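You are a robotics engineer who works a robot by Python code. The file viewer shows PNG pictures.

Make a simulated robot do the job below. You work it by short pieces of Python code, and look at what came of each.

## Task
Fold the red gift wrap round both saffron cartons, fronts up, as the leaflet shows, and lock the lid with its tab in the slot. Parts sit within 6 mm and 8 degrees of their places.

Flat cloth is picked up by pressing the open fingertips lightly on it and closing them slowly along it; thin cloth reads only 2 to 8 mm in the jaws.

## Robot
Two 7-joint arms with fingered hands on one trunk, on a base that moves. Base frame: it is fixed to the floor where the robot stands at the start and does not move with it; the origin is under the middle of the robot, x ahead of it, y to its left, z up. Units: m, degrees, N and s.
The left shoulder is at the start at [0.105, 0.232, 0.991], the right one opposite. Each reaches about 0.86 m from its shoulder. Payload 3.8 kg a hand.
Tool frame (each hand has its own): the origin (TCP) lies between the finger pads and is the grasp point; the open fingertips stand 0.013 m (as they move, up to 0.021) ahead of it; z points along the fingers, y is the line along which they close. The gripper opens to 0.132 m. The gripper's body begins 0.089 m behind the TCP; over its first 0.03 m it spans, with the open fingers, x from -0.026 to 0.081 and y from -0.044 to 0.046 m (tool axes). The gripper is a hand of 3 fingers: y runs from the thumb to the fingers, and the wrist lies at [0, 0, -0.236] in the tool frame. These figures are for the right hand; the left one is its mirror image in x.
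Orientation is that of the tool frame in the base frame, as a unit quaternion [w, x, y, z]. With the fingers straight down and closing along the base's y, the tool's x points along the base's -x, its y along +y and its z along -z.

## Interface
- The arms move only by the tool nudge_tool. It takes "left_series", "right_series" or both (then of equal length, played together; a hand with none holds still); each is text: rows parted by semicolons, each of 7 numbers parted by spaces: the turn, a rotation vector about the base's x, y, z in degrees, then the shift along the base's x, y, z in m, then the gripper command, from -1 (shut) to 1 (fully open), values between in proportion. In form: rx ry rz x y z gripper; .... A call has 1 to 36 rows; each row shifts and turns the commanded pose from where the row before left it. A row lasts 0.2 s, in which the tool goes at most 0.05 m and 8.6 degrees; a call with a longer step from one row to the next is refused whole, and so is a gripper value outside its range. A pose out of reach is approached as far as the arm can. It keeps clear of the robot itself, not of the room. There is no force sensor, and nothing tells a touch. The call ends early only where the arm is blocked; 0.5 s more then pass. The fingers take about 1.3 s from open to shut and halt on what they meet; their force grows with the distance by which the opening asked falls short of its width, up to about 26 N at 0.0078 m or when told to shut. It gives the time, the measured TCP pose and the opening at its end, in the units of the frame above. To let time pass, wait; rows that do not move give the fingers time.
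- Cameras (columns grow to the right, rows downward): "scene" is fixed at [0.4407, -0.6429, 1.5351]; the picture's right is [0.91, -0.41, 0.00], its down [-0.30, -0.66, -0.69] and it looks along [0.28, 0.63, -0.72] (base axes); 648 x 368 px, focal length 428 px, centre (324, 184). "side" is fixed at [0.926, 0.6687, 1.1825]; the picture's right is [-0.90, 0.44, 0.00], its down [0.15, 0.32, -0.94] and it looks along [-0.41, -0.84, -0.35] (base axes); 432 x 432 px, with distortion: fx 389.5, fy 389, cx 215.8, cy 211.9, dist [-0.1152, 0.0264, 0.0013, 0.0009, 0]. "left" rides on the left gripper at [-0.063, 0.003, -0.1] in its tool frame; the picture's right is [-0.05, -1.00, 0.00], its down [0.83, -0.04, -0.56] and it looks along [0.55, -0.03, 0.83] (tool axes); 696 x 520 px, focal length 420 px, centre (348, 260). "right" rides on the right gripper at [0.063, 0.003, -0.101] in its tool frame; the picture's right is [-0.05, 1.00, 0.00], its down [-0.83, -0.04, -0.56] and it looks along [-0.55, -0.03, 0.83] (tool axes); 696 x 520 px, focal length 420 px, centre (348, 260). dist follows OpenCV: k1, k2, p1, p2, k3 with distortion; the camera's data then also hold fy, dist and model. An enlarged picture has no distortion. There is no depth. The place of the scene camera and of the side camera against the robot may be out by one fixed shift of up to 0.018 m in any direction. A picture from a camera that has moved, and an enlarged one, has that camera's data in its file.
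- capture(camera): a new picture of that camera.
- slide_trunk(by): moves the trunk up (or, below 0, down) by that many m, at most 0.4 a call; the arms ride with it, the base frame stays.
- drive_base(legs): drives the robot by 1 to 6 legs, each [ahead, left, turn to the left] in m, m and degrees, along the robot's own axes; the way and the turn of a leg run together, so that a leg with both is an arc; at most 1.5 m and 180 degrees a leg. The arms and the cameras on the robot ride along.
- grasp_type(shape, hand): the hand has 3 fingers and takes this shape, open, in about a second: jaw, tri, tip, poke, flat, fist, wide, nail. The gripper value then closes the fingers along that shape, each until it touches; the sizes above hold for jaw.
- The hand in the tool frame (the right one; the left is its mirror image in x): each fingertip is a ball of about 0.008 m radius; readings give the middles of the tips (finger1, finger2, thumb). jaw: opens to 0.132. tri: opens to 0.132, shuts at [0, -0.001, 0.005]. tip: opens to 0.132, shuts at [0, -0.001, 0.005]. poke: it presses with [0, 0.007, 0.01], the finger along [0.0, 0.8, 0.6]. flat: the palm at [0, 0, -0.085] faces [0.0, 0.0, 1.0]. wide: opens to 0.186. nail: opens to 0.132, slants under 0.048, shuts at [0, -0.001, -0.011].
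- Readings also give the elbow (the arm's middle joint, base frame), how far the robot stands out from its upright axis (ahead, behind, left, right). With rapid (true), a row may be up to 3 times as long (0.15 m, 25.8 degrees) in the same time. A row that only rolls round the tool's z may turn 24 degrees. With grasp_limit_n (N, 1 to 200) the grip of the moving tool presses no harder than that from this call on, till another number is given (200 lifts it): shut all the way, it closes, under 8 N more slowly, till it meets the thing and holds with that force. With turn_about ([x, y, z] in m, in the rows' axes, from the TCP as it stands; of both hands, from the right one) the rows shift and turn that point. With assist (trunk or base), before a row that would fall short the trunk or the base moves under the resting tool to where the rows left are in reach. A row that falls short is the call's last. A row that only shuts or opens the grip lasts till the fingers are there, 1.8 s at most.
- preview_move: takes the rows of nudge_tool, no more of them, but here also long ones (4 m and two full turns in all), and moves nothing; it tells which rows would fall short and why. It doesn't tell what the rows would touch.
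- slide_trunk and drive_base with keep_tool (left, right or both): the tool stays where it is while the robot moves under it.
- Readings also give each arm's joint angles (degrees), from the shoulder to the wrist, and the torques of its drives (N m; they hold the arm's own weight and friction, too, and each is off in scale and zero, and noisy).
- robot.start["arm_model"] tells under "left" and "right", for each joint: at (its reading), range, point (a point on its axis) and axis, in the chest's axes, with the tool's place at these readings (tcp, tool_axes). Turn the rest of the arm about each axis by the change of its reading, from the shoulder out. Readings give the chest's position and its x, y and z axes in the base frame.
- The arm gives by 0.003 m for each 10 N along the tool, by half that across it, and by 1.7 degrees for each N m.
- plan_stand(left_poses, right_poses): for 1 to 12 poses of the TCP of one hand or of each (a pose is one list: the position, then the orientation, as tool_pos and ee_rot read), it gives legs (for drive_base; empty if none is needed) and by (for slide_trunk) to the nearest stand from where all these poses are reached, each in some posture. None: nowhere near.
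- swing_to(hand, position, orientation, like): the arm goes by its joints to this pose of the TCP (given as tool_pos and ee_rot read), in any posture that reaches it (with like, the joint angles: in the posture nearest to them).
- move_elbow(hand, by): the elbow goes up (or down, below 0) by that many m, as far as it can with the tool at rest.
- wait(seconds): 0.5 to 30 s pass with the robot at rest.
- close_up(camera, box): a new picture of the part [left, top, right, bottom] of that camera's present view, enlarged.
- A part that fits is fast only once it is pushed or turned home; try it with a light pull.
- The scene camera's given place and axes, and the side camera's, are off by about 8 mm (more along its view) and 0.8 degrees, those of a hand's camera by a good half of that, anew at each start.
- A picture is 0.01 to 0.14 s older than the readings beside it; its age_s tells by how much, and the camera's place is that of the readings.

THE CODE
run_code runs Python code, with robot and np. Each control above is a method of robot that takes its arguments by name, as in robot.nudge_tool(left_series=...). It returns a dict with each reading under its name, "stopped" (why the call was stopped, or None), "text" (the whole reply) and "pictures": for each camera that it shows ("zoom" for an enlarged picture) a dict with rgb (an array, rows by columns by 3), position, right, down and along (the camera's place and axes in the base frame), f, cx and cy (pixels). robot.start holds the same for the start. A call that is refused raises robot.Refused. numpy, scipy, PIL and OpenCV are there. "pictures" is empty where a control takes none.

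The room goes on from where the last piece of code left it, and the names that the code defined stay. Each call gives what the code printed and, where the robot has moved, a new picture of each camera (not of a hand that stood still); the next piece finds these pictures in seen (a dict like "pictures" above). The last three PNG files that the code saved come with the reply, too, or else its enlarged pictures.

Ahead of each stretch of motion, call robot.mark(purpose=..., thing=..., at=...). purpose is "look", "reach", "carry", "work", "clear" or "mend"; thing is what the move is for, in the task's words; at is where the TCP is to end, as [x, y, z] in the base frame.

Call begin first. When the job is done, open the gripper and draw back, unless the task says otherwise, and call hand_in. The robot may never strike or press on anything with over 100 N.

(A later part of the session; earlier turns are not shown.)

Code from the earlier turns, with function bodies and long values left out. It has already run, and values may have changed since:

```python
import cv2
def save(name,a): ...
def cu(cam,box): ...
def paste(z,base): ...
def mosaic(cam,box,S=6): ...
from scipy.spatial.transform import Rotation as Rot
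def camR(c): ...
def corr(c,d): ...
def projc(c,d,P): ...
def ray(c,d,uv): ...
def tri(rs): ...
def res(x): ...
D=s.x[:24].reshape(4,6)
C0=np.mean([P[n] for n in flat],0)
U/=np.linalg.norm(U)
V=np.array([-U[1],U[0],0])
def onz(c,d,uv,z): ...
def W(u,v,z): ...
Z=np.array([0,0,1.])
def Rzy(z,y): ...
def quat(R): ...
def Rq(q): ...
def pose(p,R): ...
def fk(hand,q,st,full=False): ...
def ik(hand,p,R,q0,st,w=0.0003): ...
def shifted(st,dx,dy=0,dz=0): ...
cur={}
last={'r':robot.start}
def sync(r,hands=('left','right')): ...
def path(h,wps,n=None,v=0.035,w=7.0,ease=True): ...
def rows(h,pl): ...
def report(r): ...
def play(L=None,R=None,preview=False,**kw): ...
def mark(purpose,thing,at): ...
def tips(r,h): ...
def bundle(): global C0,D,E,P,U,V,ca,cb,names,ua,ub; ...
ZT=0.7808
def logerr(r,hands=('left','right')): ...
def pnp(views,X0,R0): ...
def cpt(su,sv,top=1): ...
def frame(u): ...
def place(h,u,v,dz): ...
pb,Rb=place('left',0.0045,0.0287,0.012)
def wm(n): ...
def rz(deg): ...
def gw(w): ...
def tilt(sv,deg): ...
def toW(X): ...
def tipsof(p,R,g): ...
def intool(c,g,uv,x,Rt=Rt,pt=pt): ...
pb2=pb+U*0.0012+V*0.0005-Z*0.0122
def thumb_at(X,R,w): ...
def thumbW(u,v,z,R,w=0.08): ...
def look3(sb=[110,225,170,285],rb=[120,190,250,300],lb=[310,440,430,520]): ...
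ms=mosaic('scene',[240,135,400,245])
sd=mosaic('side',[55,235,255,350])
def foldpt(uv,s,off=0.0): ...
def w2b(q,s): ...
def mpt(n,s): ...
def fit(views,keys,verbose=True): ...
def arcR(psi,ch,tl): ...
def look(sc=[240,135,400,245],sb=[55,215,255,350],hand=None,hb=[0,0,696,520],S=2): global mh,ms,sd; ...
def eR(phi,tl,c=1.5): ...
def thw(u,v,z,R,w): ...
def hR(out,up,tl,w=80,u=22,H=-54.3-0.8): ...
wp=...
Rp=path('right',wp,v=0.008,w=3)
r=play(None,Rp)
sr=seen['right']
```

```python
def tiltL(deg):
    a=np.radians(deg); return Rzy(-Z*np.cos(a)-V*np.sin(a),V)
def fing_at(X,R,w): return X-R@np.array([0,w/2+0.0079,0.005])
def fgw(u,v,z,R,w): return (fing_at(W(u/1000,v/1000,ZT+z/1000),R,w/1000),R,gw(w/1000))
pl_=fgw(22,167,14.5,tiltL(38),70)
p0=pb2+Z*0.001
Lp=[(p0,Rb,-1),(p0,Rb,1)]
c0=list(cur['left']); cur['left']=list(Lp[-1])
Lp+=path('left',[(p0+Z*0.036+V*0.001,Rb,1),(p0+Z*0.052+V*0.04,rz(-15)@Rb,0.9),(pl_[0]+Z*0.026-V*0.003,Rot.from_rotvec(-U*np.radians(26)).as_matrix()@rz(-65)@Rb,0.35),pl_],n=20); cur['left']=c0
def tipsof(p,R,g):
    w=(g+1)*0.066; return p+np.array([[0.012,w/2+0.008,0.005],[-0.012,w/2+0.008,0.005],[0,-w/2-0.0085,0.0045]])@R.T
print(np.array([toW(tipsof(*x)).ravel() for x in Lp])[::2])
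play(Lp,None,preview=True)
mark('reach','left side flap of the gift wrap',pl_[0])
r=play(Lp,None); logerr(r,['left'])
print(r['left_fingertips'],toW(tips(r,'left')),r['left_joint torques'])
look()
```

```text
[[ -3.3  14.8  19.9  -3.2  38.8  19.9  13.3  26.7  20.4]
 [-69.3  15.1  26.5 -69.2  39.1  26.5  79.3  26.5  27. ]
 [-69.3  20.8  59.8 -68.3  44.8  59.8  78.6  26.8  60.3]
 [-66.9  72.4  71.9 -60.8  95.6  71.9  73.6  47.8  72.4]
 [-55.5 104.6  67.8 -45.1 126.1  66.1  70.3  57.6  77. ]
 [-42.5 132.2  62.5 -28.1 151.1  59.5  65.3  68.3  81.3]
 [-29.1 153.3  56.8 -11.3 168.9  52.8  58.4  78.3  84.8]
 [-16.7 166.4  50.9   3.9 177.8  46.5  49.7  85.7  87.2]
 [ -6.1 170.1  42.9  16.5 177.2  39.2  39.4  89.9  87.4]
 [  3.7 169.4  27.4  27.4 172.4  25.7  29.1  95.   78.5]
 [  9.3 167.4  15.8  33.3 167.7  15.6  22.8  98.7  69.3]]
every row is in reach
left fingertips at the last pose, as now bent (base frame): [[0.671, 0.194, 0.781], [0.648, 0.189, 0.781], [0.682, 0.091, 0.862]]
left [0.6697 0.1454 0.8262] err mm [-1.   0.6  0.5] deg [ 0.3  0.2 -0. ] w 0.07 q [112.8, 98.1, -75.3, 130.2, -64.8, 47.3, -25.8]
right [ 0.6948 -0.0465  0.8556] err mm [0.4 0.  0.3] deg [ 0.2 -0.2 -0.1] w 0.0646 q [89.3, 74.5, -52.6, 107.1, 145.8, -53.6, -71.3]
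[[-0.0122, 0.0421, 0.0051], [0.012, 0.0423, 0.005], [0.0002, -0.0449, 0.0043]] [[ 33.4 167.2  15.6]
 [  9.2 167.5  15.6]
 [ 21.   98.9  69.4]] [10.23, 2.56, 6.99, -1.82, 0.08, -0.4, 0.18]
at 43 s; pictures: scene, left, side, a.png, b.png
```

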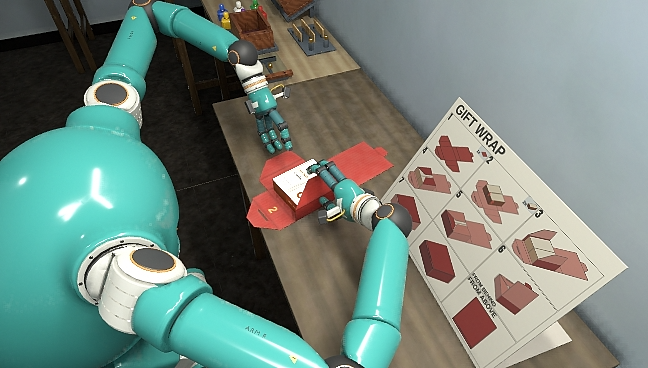

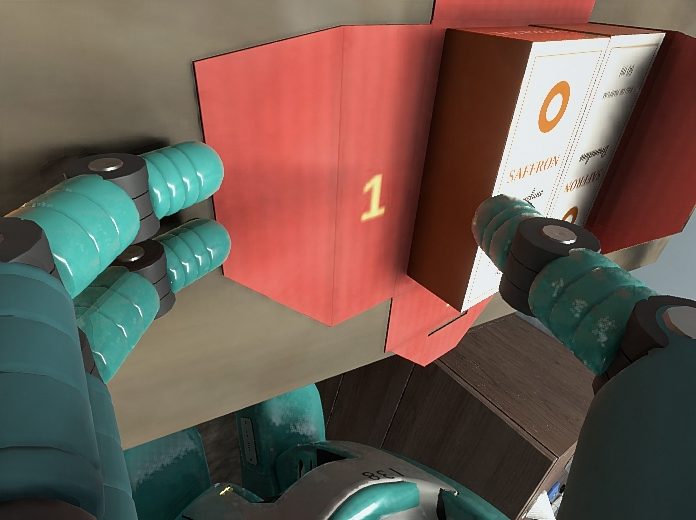

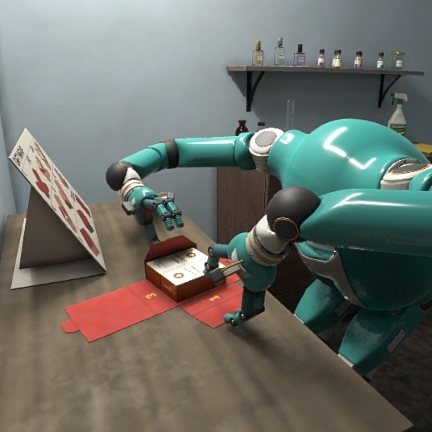

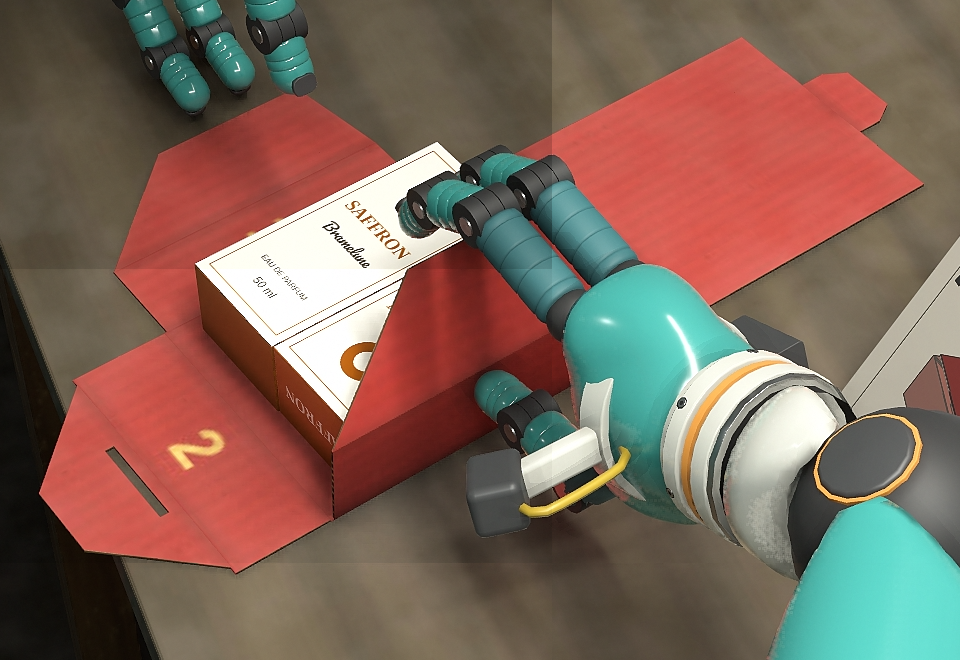

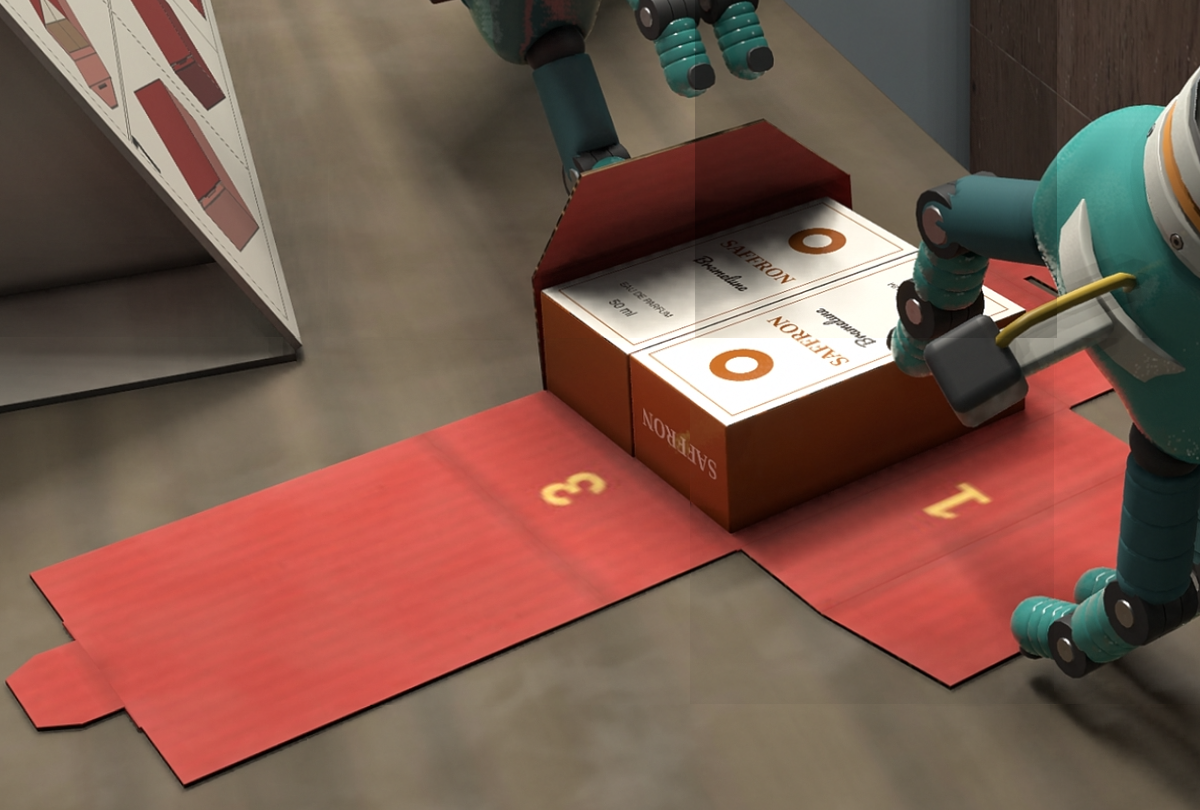

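```python
HL=65.9
def edgeL(a1,a2):
    a1=np.radians(a1);a2=a1+np.radians(a2); return HL+41.5*np.cos(a1)+50.2*np.cos(a2),0.55+41.5*np.sin(a1)+50.2*np.sin(a2)
def nL(a1,a2,tl,c):
    v,z=edgeL(a1,a2); return fgw(22,v+2.0-c,z+8.2,tiltL(tl),70)
Lp=path('left',[fgw(22,162.5,8.5,tiltL(38),70)],n=3)
c0=list(cur['left']); cur['left']=list(Lp[-1]); Lp+=path('left',[fgw(22,156.3,8.5,tiltL(38),70)],n=4)
cur['left']=list(Lp[-1]); Lp+=path('left',[nL(1,3,38,3.3),nL(4,8,37,3.3)],n=6); cur['left']=c0
mark('work','left side flap of the gift wrap',Lp[-1][0])
r=play(Lp,None)
print(r['left_fingertips'],toW(tips(r,'left')),r['left_joint torques'])
look(hand='left',hb=[100,20,360,340],S=3)
```

```text
left [0.6722 0.1331 0.8335] err mm [-1.2  0.4  0.8] deg [ 0.4 -0.   0. ] w 0.07 q [118.8, 96.0, -79.1, 130.0, -66.2, 48.5, -22.0]
right [ 0.6948 -0.0465  0.8556] err mm [0.4 0.  0.3] deg [ 0.2 -0.2 -0.1] w 0.065 q [89.5, 74.6, -52.6, 107.2, 145.9, -53.7, -71.1]
[[-0.0122, 0.0421, 0.0051], [0.012, 0.0423, 0.005], [0.0002, -0.0449, 0.0043]] [[ 33.2 155.2  23.5]
 [  9.  155.5  23.4]
 [ 20.7  85.9  76. ]] [11.36, 1.89, 7.1, -1.64, 0.19, -0.47, 0.09]
at 47 s; pictures: scene, left, side, a.png, b.png, c.png
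```

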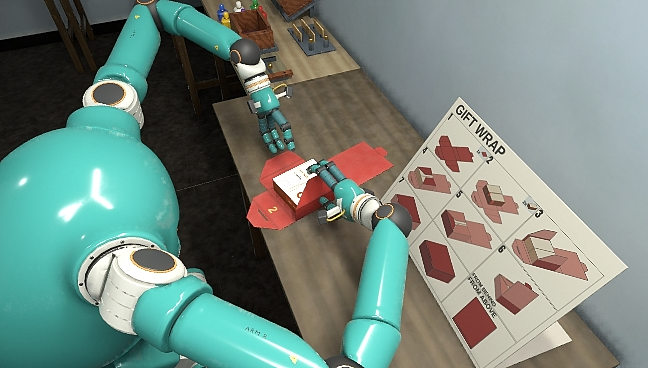

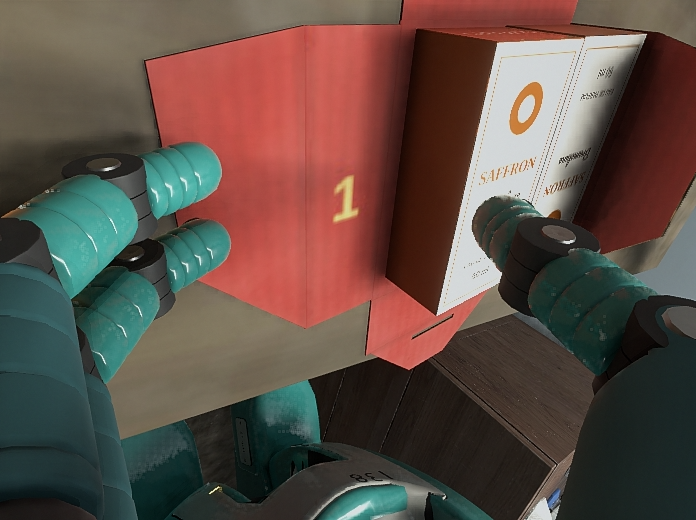

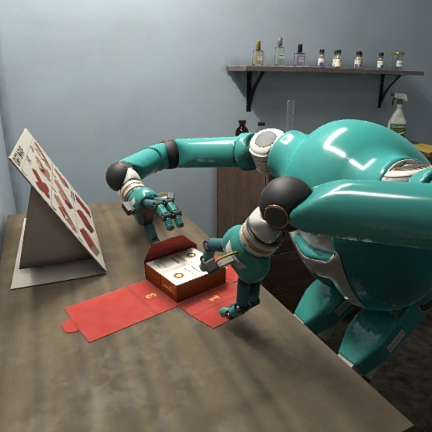

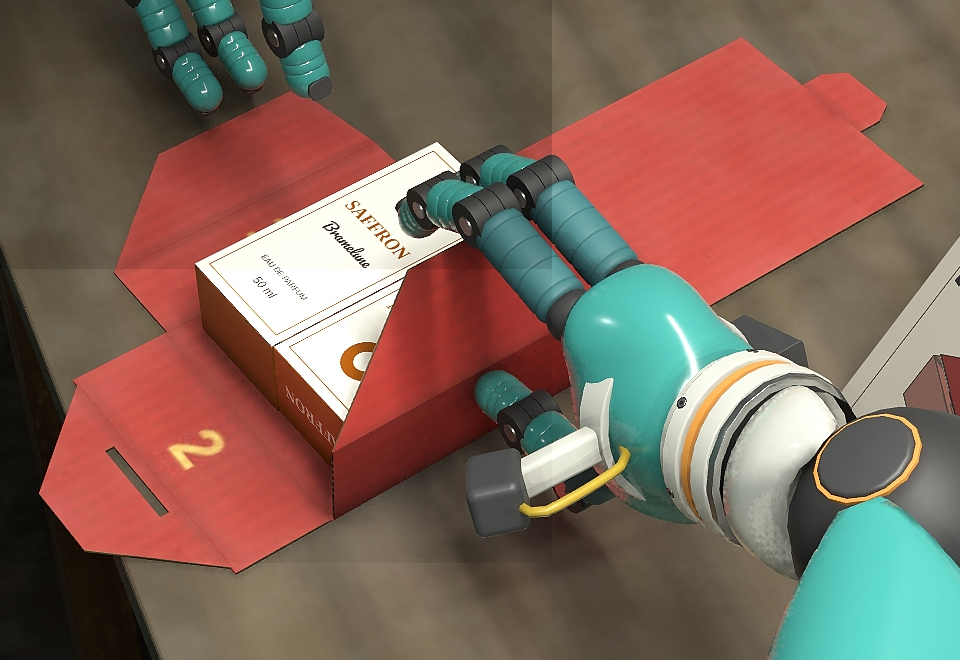

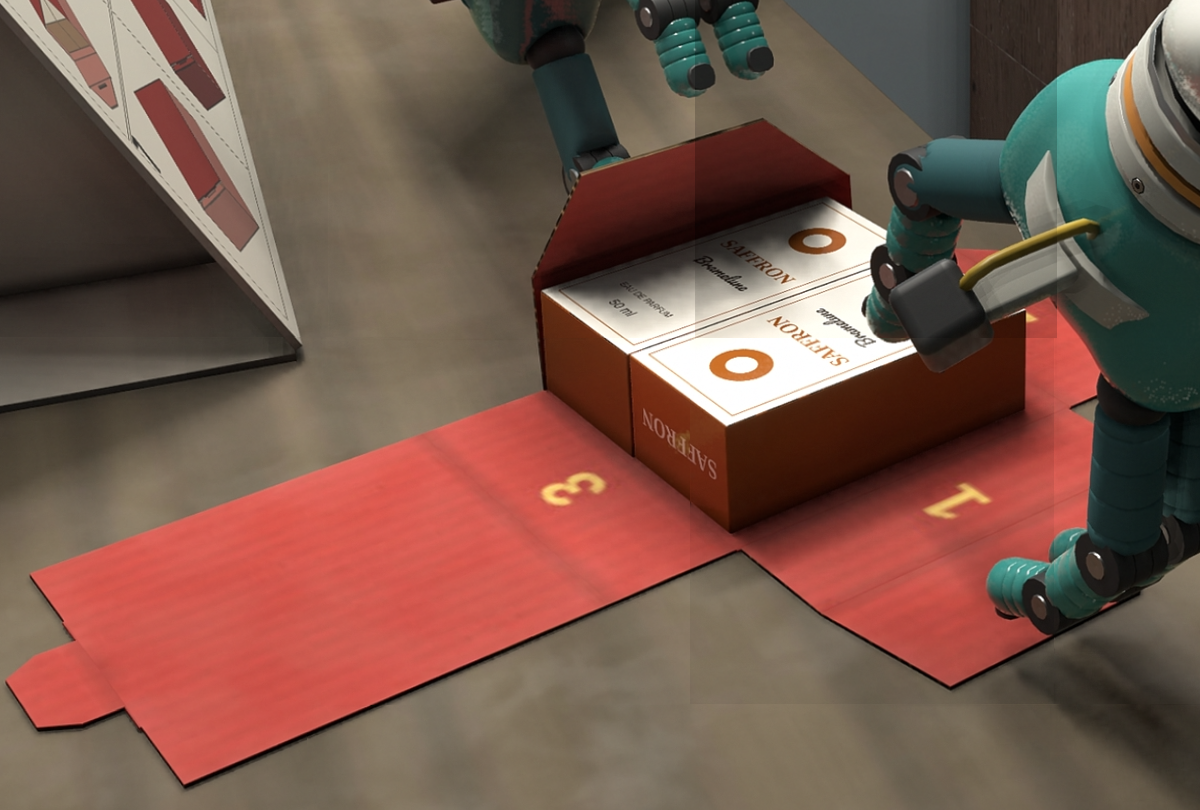

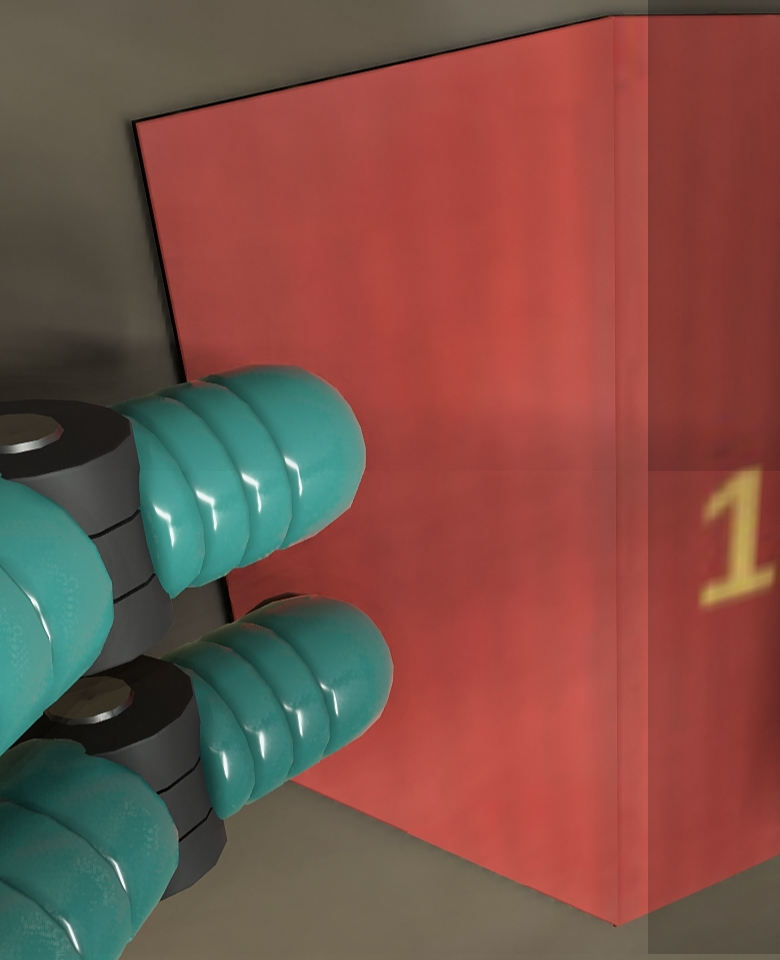

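```python
r=last['r']; Rt=Rq(r['left_ee_rot']); pt=np.array(r['left_tool_pos'])
print('DIP',intool(seen['left'],3,(105,163),-0.0225,Rt,pt),'ball',intool(mh,3,(280,455),-0.012,Rt,pt))
T_=tiltL(34)
Lp=path('left',[fgw(22,163,17,tiltL(35),70),fgw(22,164,8.3,T_,70)],n=5)
c0=list(cur['left']); cur['left']=list(Lp[-1]); Lp+=path('left',[fgw(22,154.0,8.3,T_,70)],n=5); cur['left']=c0
mark('mend','left side flap of the gift wrap',Lp[-1][0])
r=play(Lp,None)
print(r['left_fingertips'],toW(tips(r,'left')),r['left_joint torques'])
look(hand='left',hb=[120,110,260,290],S=6)
```

```text
DIP [-0.0225  0.0536 -0.0154] ball [-0.012   0.0432  0.007 ]
left [0.6735 0.1323 0.8174] err mm [-0.5  2.1  0.2] deg [0.4 0.2 0.1] w 0.0721 q [118.5, 93.2, -79.6, 129.8, -70.4, 50.3, -18.2]
right [ 0.6935 -0.0457  0.8568] err mm [-0.9  0.8  1.5] deg [ 0.2 -0.2 -0.1] w 0.065 q [89.5, 74.7, -52.6, 107.2, 145.8, -53.7, -71.1]
[[-0.0114, 0.0455, 0.0046], [0.012, 0.0444, 0.0054], [0.0002, -0.0449, 0.0043]] [[ 33.3 158.8   7.6]
 [  9.9 157.4   7.6]
 [ 21.9  83.6  57.8]] [12.28, 1.3, 7.72, -1.85, 0.15, -1.08, 0.11]
at 49 s; pictures: scene, left, side, a.png, b.png, c.png
```

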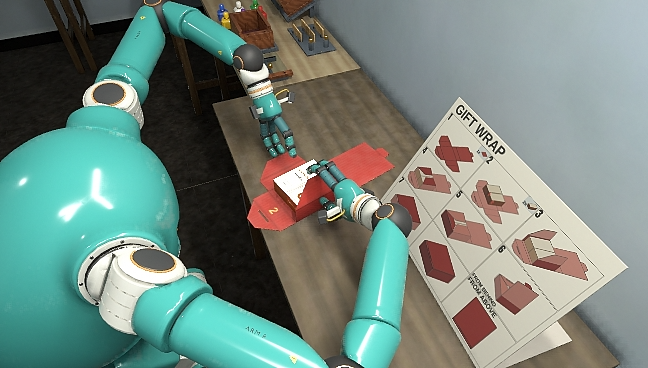

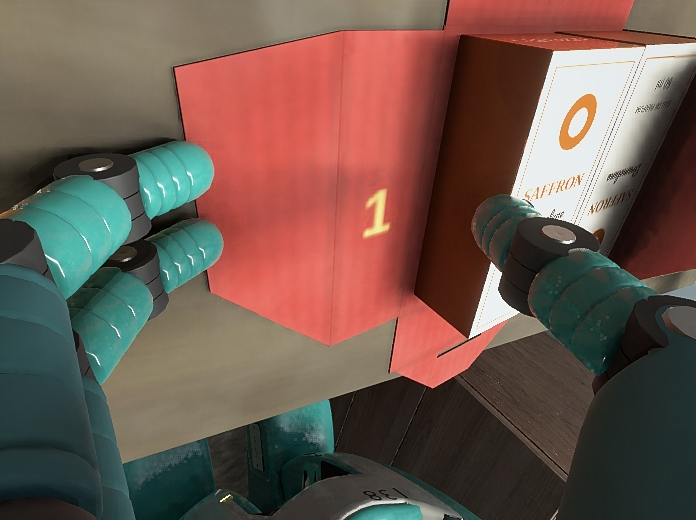

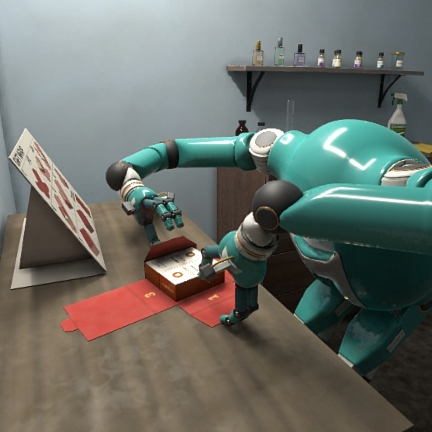

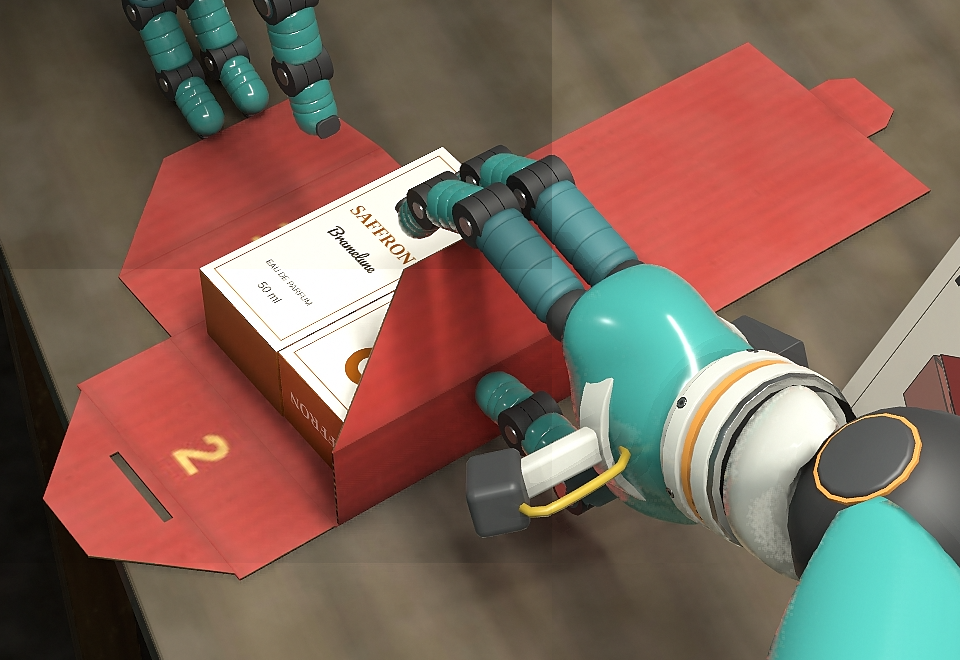

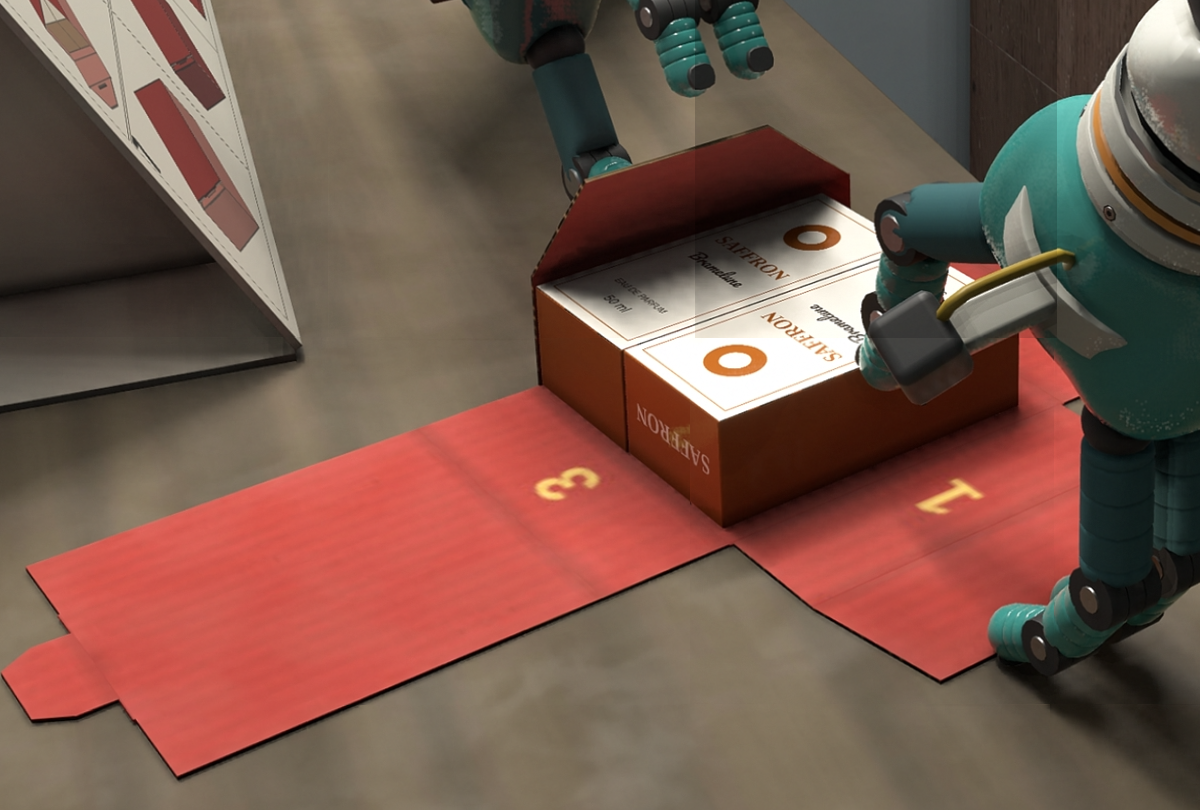

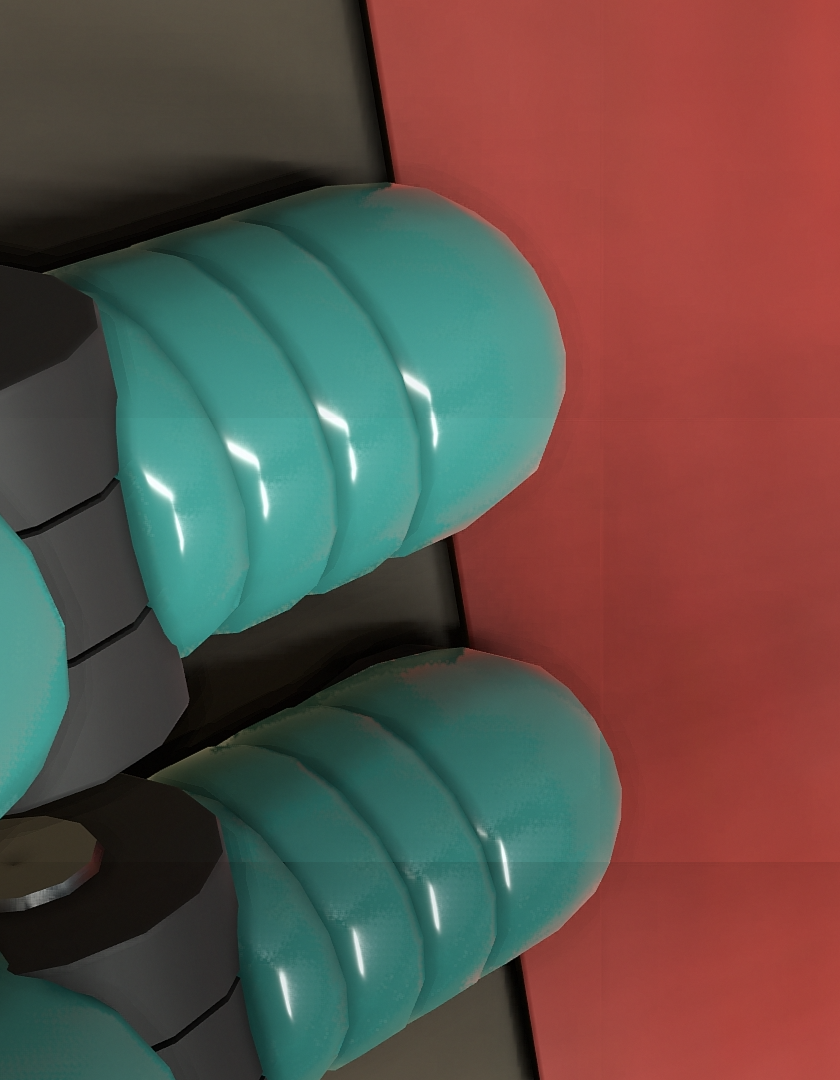

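```python
r=last['r']; sl=seen['left']
fit([(ms,0,dict(FR=(338,524),FL=(172,337),FwR=(241,578),FtL=(43,497),LwF=(119,278),LtF=(163,158),RwFo=(334,449),RtFo=(404,268),lidR=(930,190),lidL=(749,43),aFL=(278,352),bBL=(443,147),bFL=(200,269))),
     (sd,1,dict(lidR=(26,567),lidL=(178,775),BL=(733,544),LtB=(942,680),RtB=(586,181),RtF=(768,126),RwB=(534,279),RwF=(850,175),aBR=(537,286),aFR=(822,193),aBL=(623,350),bBL=(719,420),bBLb=(724,525),bFLb=(1018,405)))],['du','dv','yaw','R1','R2','au','av','ay','bu','bv','by'])
print('edge by hand cam',toW(onz(mh,D[3],(395,183),C0[2])),toW(onz(mh,D[3],(466,645),C0[2])),toW(onz(sl,D[3],(175,67),C0[2])))
print('ball by fixed cams',toW(tri([ray(sd,D[1],(1012,629)),ray(ms,D[0],(251,96))])))
print(projc(sd,D[1],tips(r,'left')),projc(ms,D[0],tips(r,'left')),projc(mh,D[3],tips(r,'left')))
pw,Rw,e=pnp([(sl,3,[wm(n) for n in ('LtB','LtF','LwF','LwB','BL','FL','FwL','FtL')],[(175,67),(210.5,293),(331,346),(342,30),(445,29),(397.5,317),(390,372),(432,388)])],C0,frame(U))
print(toW(pw),e,np.degrees(Rot.from_matrix(Rw).as_rotvec()),1000*(tips(r,'left')-pw)@Rw)
z=sd['rgb'][560:720,940:1140]; save('a.png',cv2.resize(z,None,fx=5,fy=5,interpolation=cv2.INTER_CUBIC))
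z=ms['rgb'][40:170,160:310]; save('b.png',cv2.resize(z,None,fx=6,fy=6,interpolation=cv2.INTER_CUBIC))
```

```text
{'du': -0.3, 'dv': 1.9, 'yaw': -0.1, 'R1': 91.4, 'R2': 28.9, 'au': 5.5, 'av': -31.7, 'ay': -0.2, 'bu': 4.7, 'bv': 24.0, 'by': -0.4} rms 1.21
{'RwFo': [-1, 4], 'bBL': [0, 3]}
{}
edge by hand cam [[ 39.9 153.9   1.1]] [[ 15.9 154.1   1.1]] [[ 58.5 153.6   1.1]]
ball by fixed cams [[ 34.1 156.9   9.3]]
[[1019.9902  636.0047]
 [1079.2731  602.7626]
 [ 889.5148  361.2968]] [[248.4014  97.517 ]
 [204.7223 120.7883]
 [315.6944 115.6374]] [[ 348.7539  385.1499]
 [ 457.5741  820.0992]
 [2283.1343  704.3939]]
[[0.6 2.  1. ]] 0.7826289951902758 [ 0.3575  0.0259 12.6456] [[ 32.4456 156.8556   5.6029]
 [  9.0492 155.4351   5.6165]
 [ 21.1791  81.9849  56.3399]]
at 49 s; pictures: a.png, b.png
```

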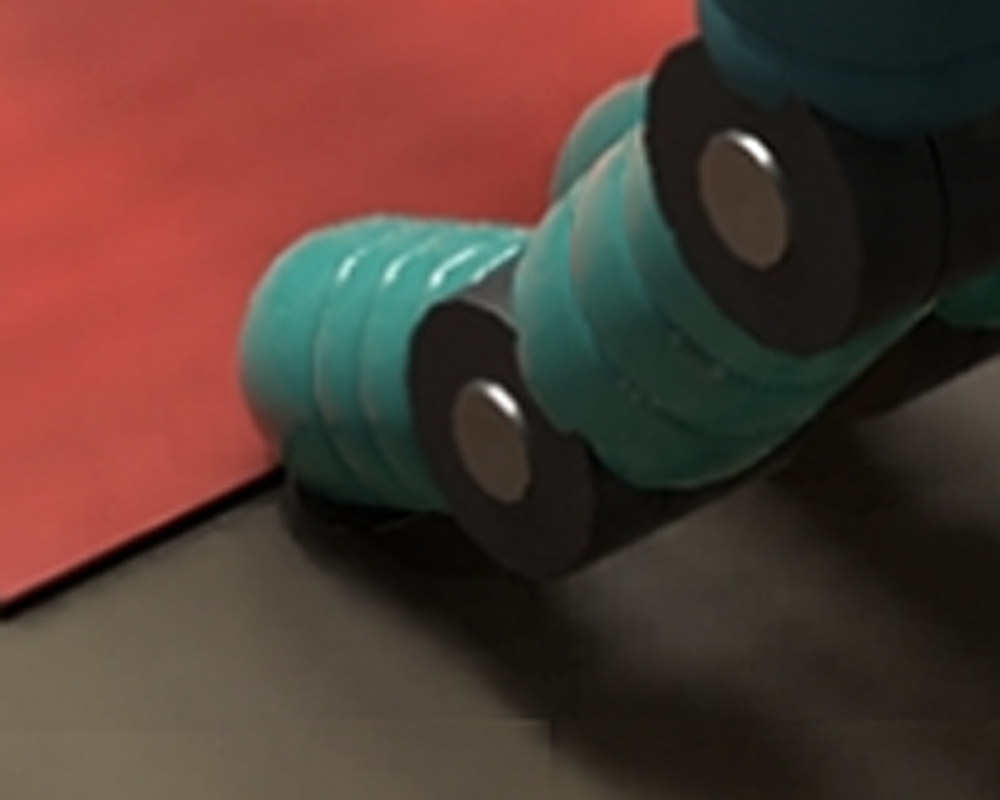

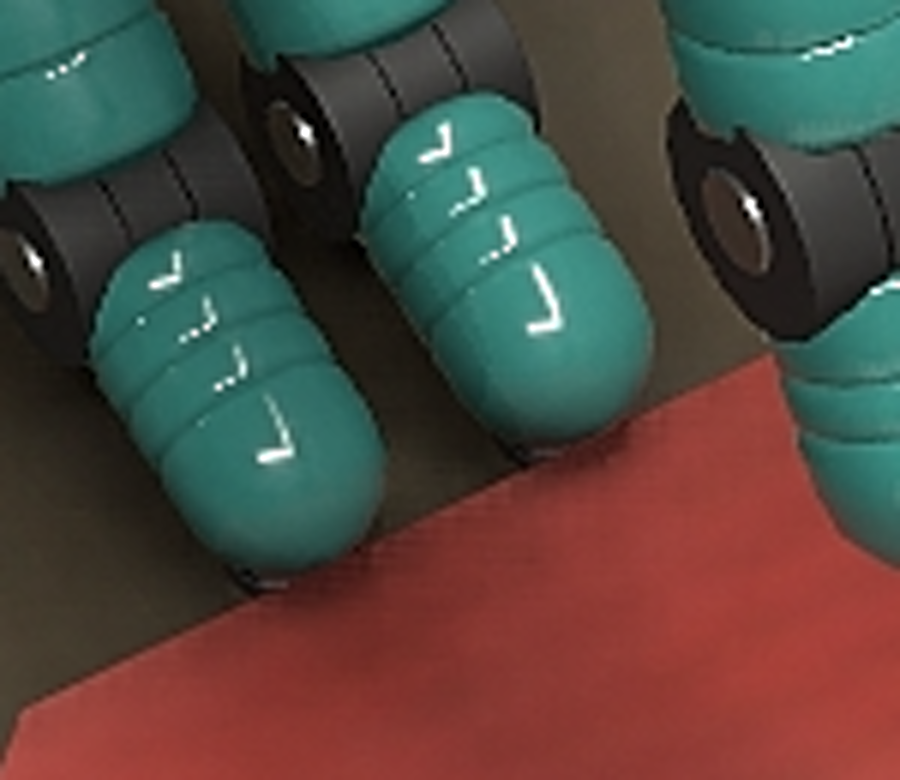

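```python
HL=62.2
def nL(a1,a2,tl):
    v,z=edgeL(a1,a2); return fgw(22,v+0.1,z+7.75,tiltL(tl),70)
Lp=path('left',[nL(1,3,34),nL(4,8,33)],n=5)
mark('work','left side flap of the gift wrap',Lp[-1][0])
r=play(Lp,None)
print(r['left_fingertips'],toW(tips(r,'left')),r['left_joint torques'])
look()
```

```text
left [0.6727 0.1304 0.8289] err mm [-1.6  1.9 -1.1] deg [ 0.5  0.2 -0.1] w 0.0697 q [120.2, 92.7, -78.4, 129.3, -69.2, 53.3, -16.9]
right [ 0.6937 -0.0461  0.8569] err mm [-0.7  0.4  1.6] deg [ 0.  -0.2 -0.1] w 0.0646 q [89.6, 74.8, -52.6, 107.2, 145.8, -53.8, -71.0]
[[-0.0126, 0.0423, 0.0048], [0.0121, 0.0415, 0.0052], [0.0002, -0.0449, 0.0043]] [[ 33.4 154.8  21.3]
 [  8.7 154.   21.4]
 [ 20.6  81.6  68.6]] [12.93, 0.79, 8.07, -1.75, 0.53, -1.16, 0.14]
at 51 s; pictures: scene, left, side, a.png, b.png
```

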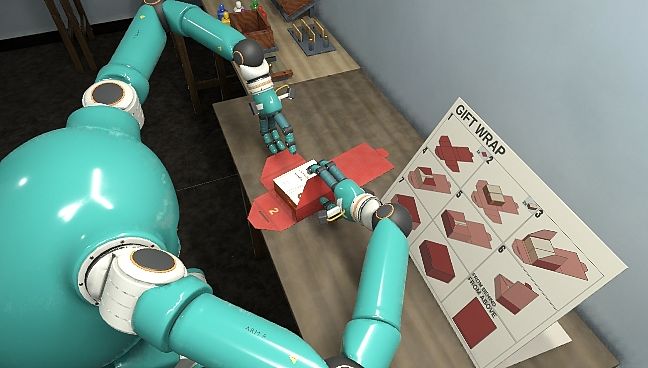

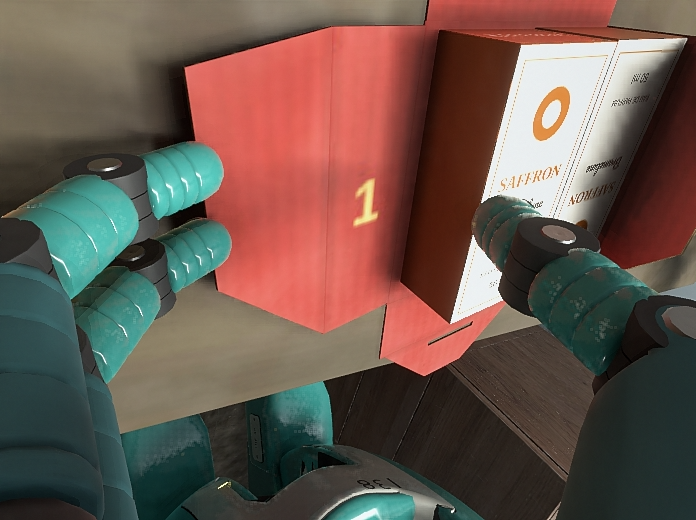

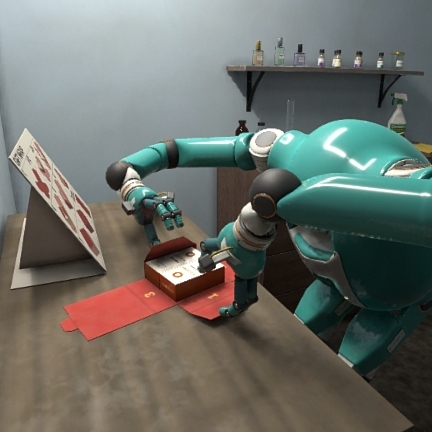

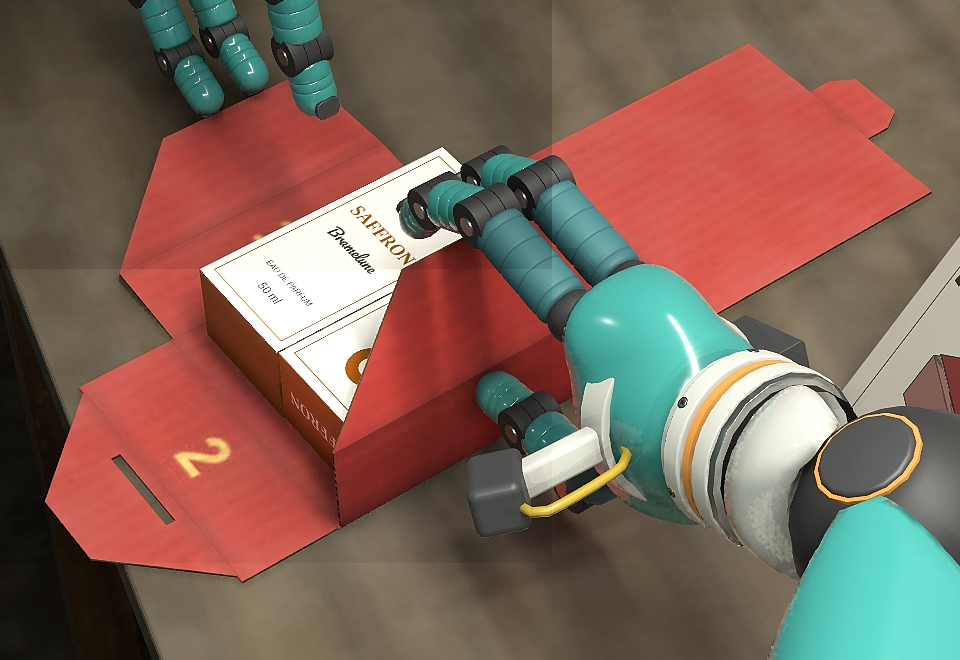

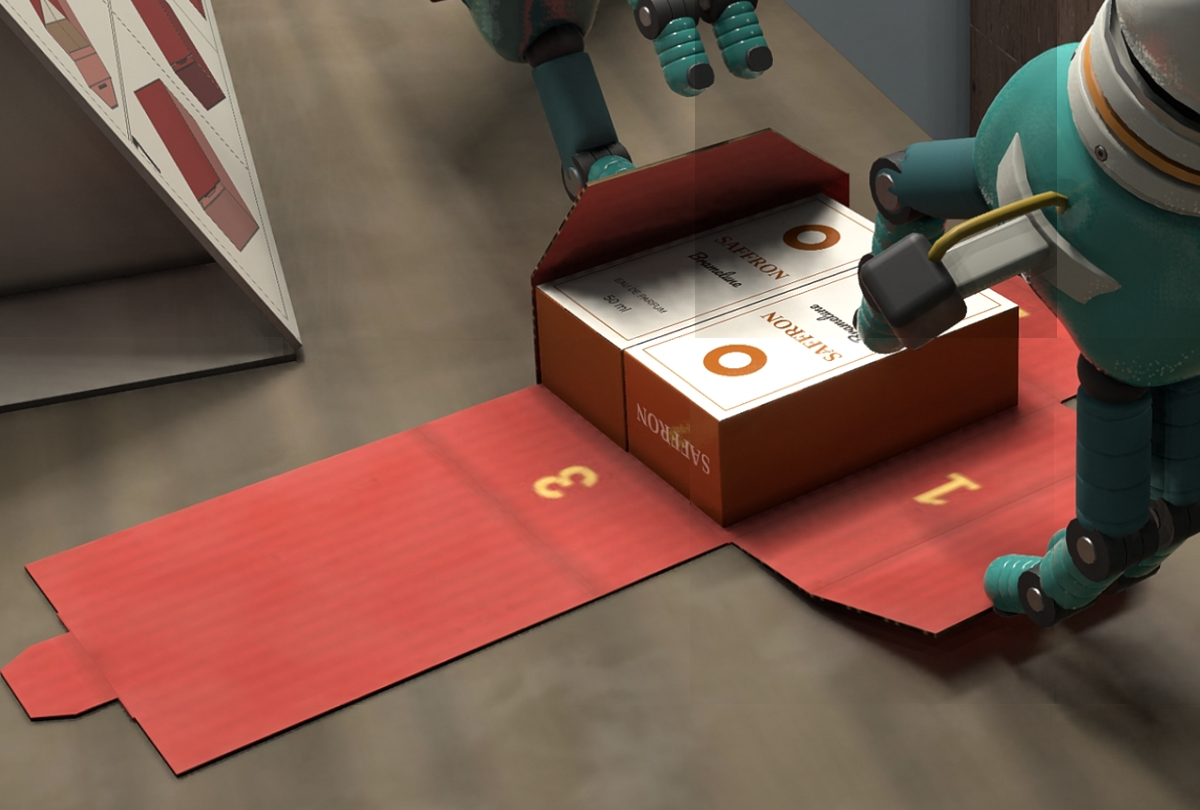

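```python
Lp=path('left',[nL(8,20,29),nL(17,30,22),nL(28,36,15),nL(38,38,9)],n=13)
mark('work','left side flap of the gift wrap',Lp[-1][0])
r=play(Lp,None)
print(r['left_fingertips'],toW(tips(r,'left')),r['left_joint torques'])
look()
```

```text
left [0.6852 0.0768 0.8759] err mm [-1.   0.9  0.9] deg [ 0.1  0.3 -0.1] w 0.0705 q [137.5, 66.7, -80.4, 113.9, -68.9, 81.8, 0.0]
right [ 0.6935 -0.0454  0.8568] err mm [-0.9  1.1  1.5] deg [ 0.2 -0.2 -0.1] w 0.0643 q [89.5, 74.6, -52.6, 107.2, 145.8, -53.7, -71.1]
[[-0.0127, 0.0428, 0.0045], [0.0128, 0.0429, 0.0044], [0.0002, -0.0449, 0.0043]] [[ 33.9 108.3  84. ]
 [  8.4 108.4  84.2]
 [ 20.9  21.7  97.8]] [16.0, 1.12, 7.58, -2.65, 0.03, -0.15, 0.09]
at 54 s; pictures: scene, left, side, a.png, b.png
```

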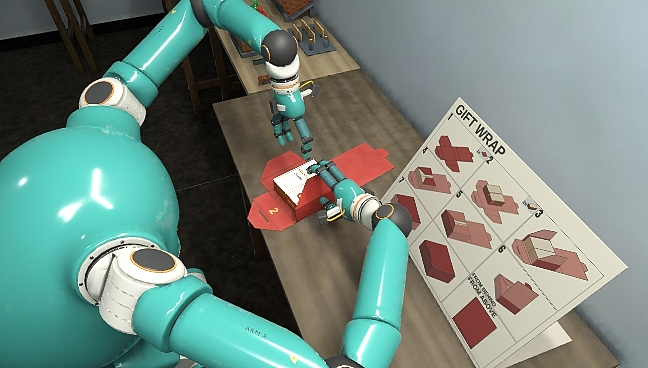

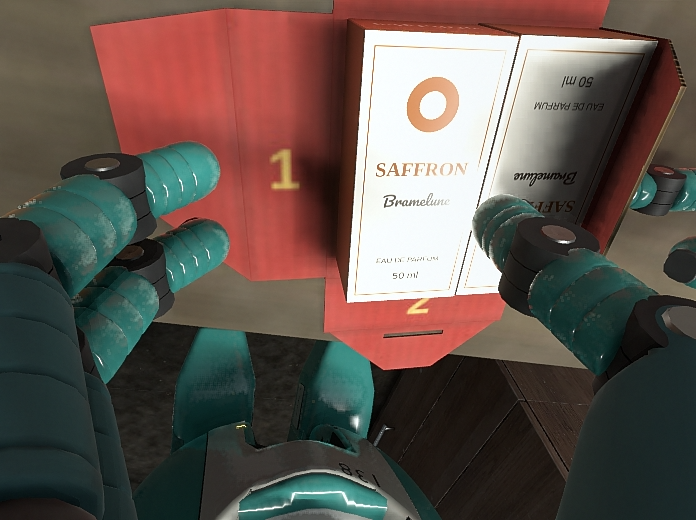

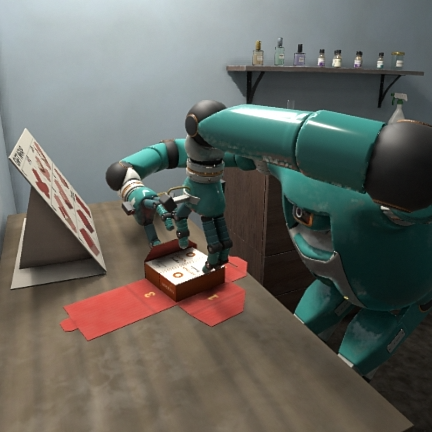

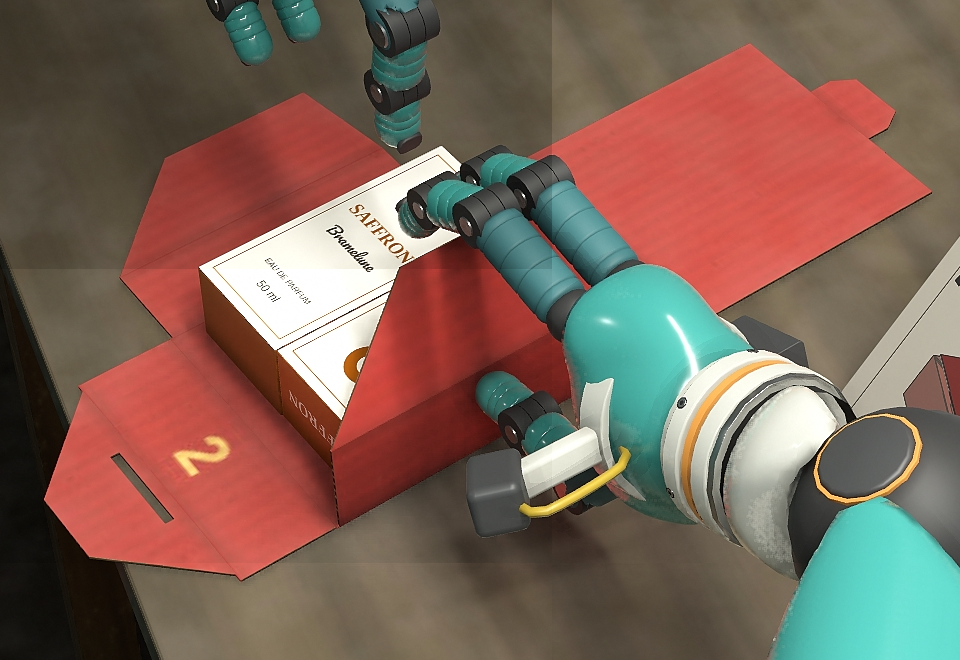

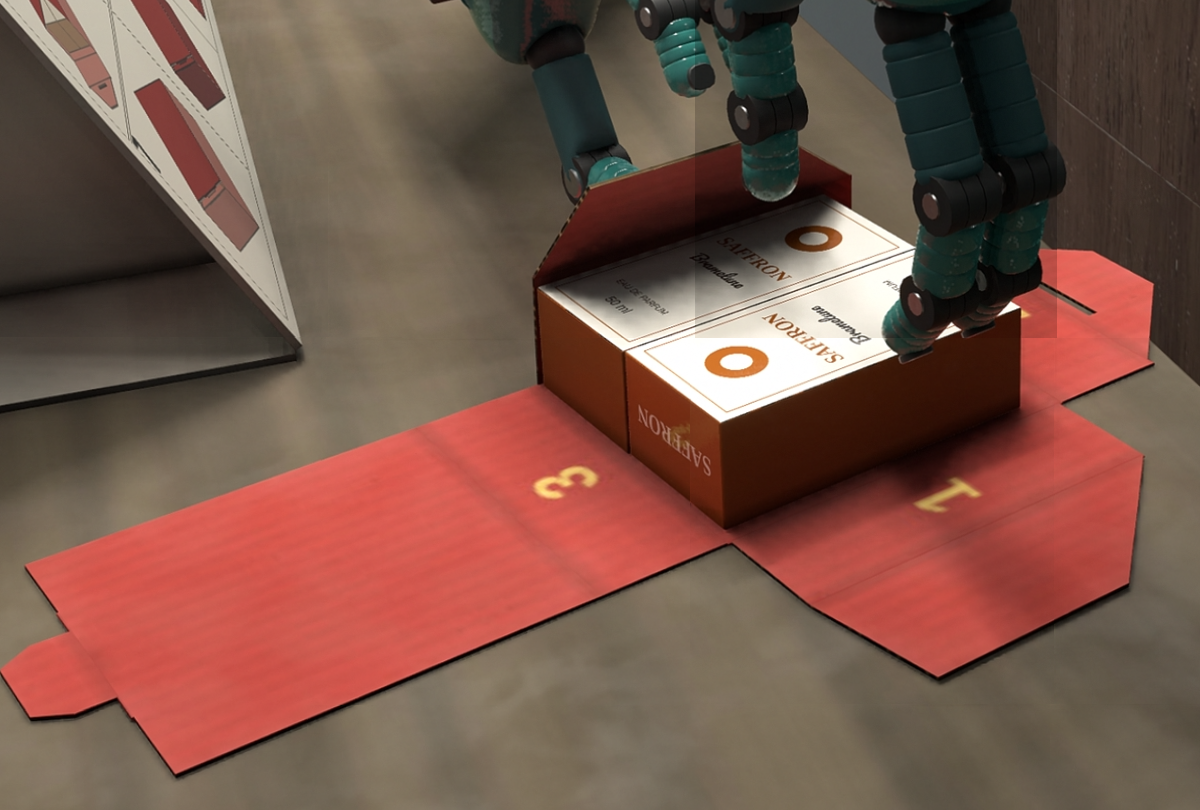

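```python
fit([(ms,0,dict(FR=(339,525),FL=(173,338),FwR=(242,580),FtL=(44,498),LwF=(120,279),LtF=(165,158),LtB=(304,93),RwFo=(333,448),RtFo=(400,267),lidR=(932,191),lidL=(750,44),aFL=(277,351),bBL=(442,146),bFL=(198,268))),
     (sd,1,dict(lidR=(25,566),lidL=(176,774),BL=(731,543),LtB=(938,677),LtF=(1130,582),LwF=(1143,455),RtB=(588,188),RwB=(535,279),RwF=(851,176),aBR=(538,287),aFR=(824,194),aBL=(624,351),bBL=(720,422),bBLb=(725,526),bFLb=(1020,407)))],['du','dv','yaw','R1','R2','L2','au','av','ay','bu','bv','by'])
m=mosaic('left',[130,120,250,290]); save('c.png',m['rgb'])
z=sd['rgb'][260:420,850:1050]; save('a.png',cv2.resize(z,None,fx=5,fy=5,interpolation=cv2.INTER_CUBIC))
```

```text
{'du': -0.2, 'dv': 1.0, 'yaw': -0.2, 'R1': 93.0, 'R2': 30.1, 'L2': 0.9, 'au': 5.5, 'av': -30.0, 'ay': -0.2, 'bu': 4.6, 'bv': 25.9, 'by': -0.5} rms 1.09
{'RwFo': [-1, 5]}
{}
at 54 s; pictures: c.png, a.png
```

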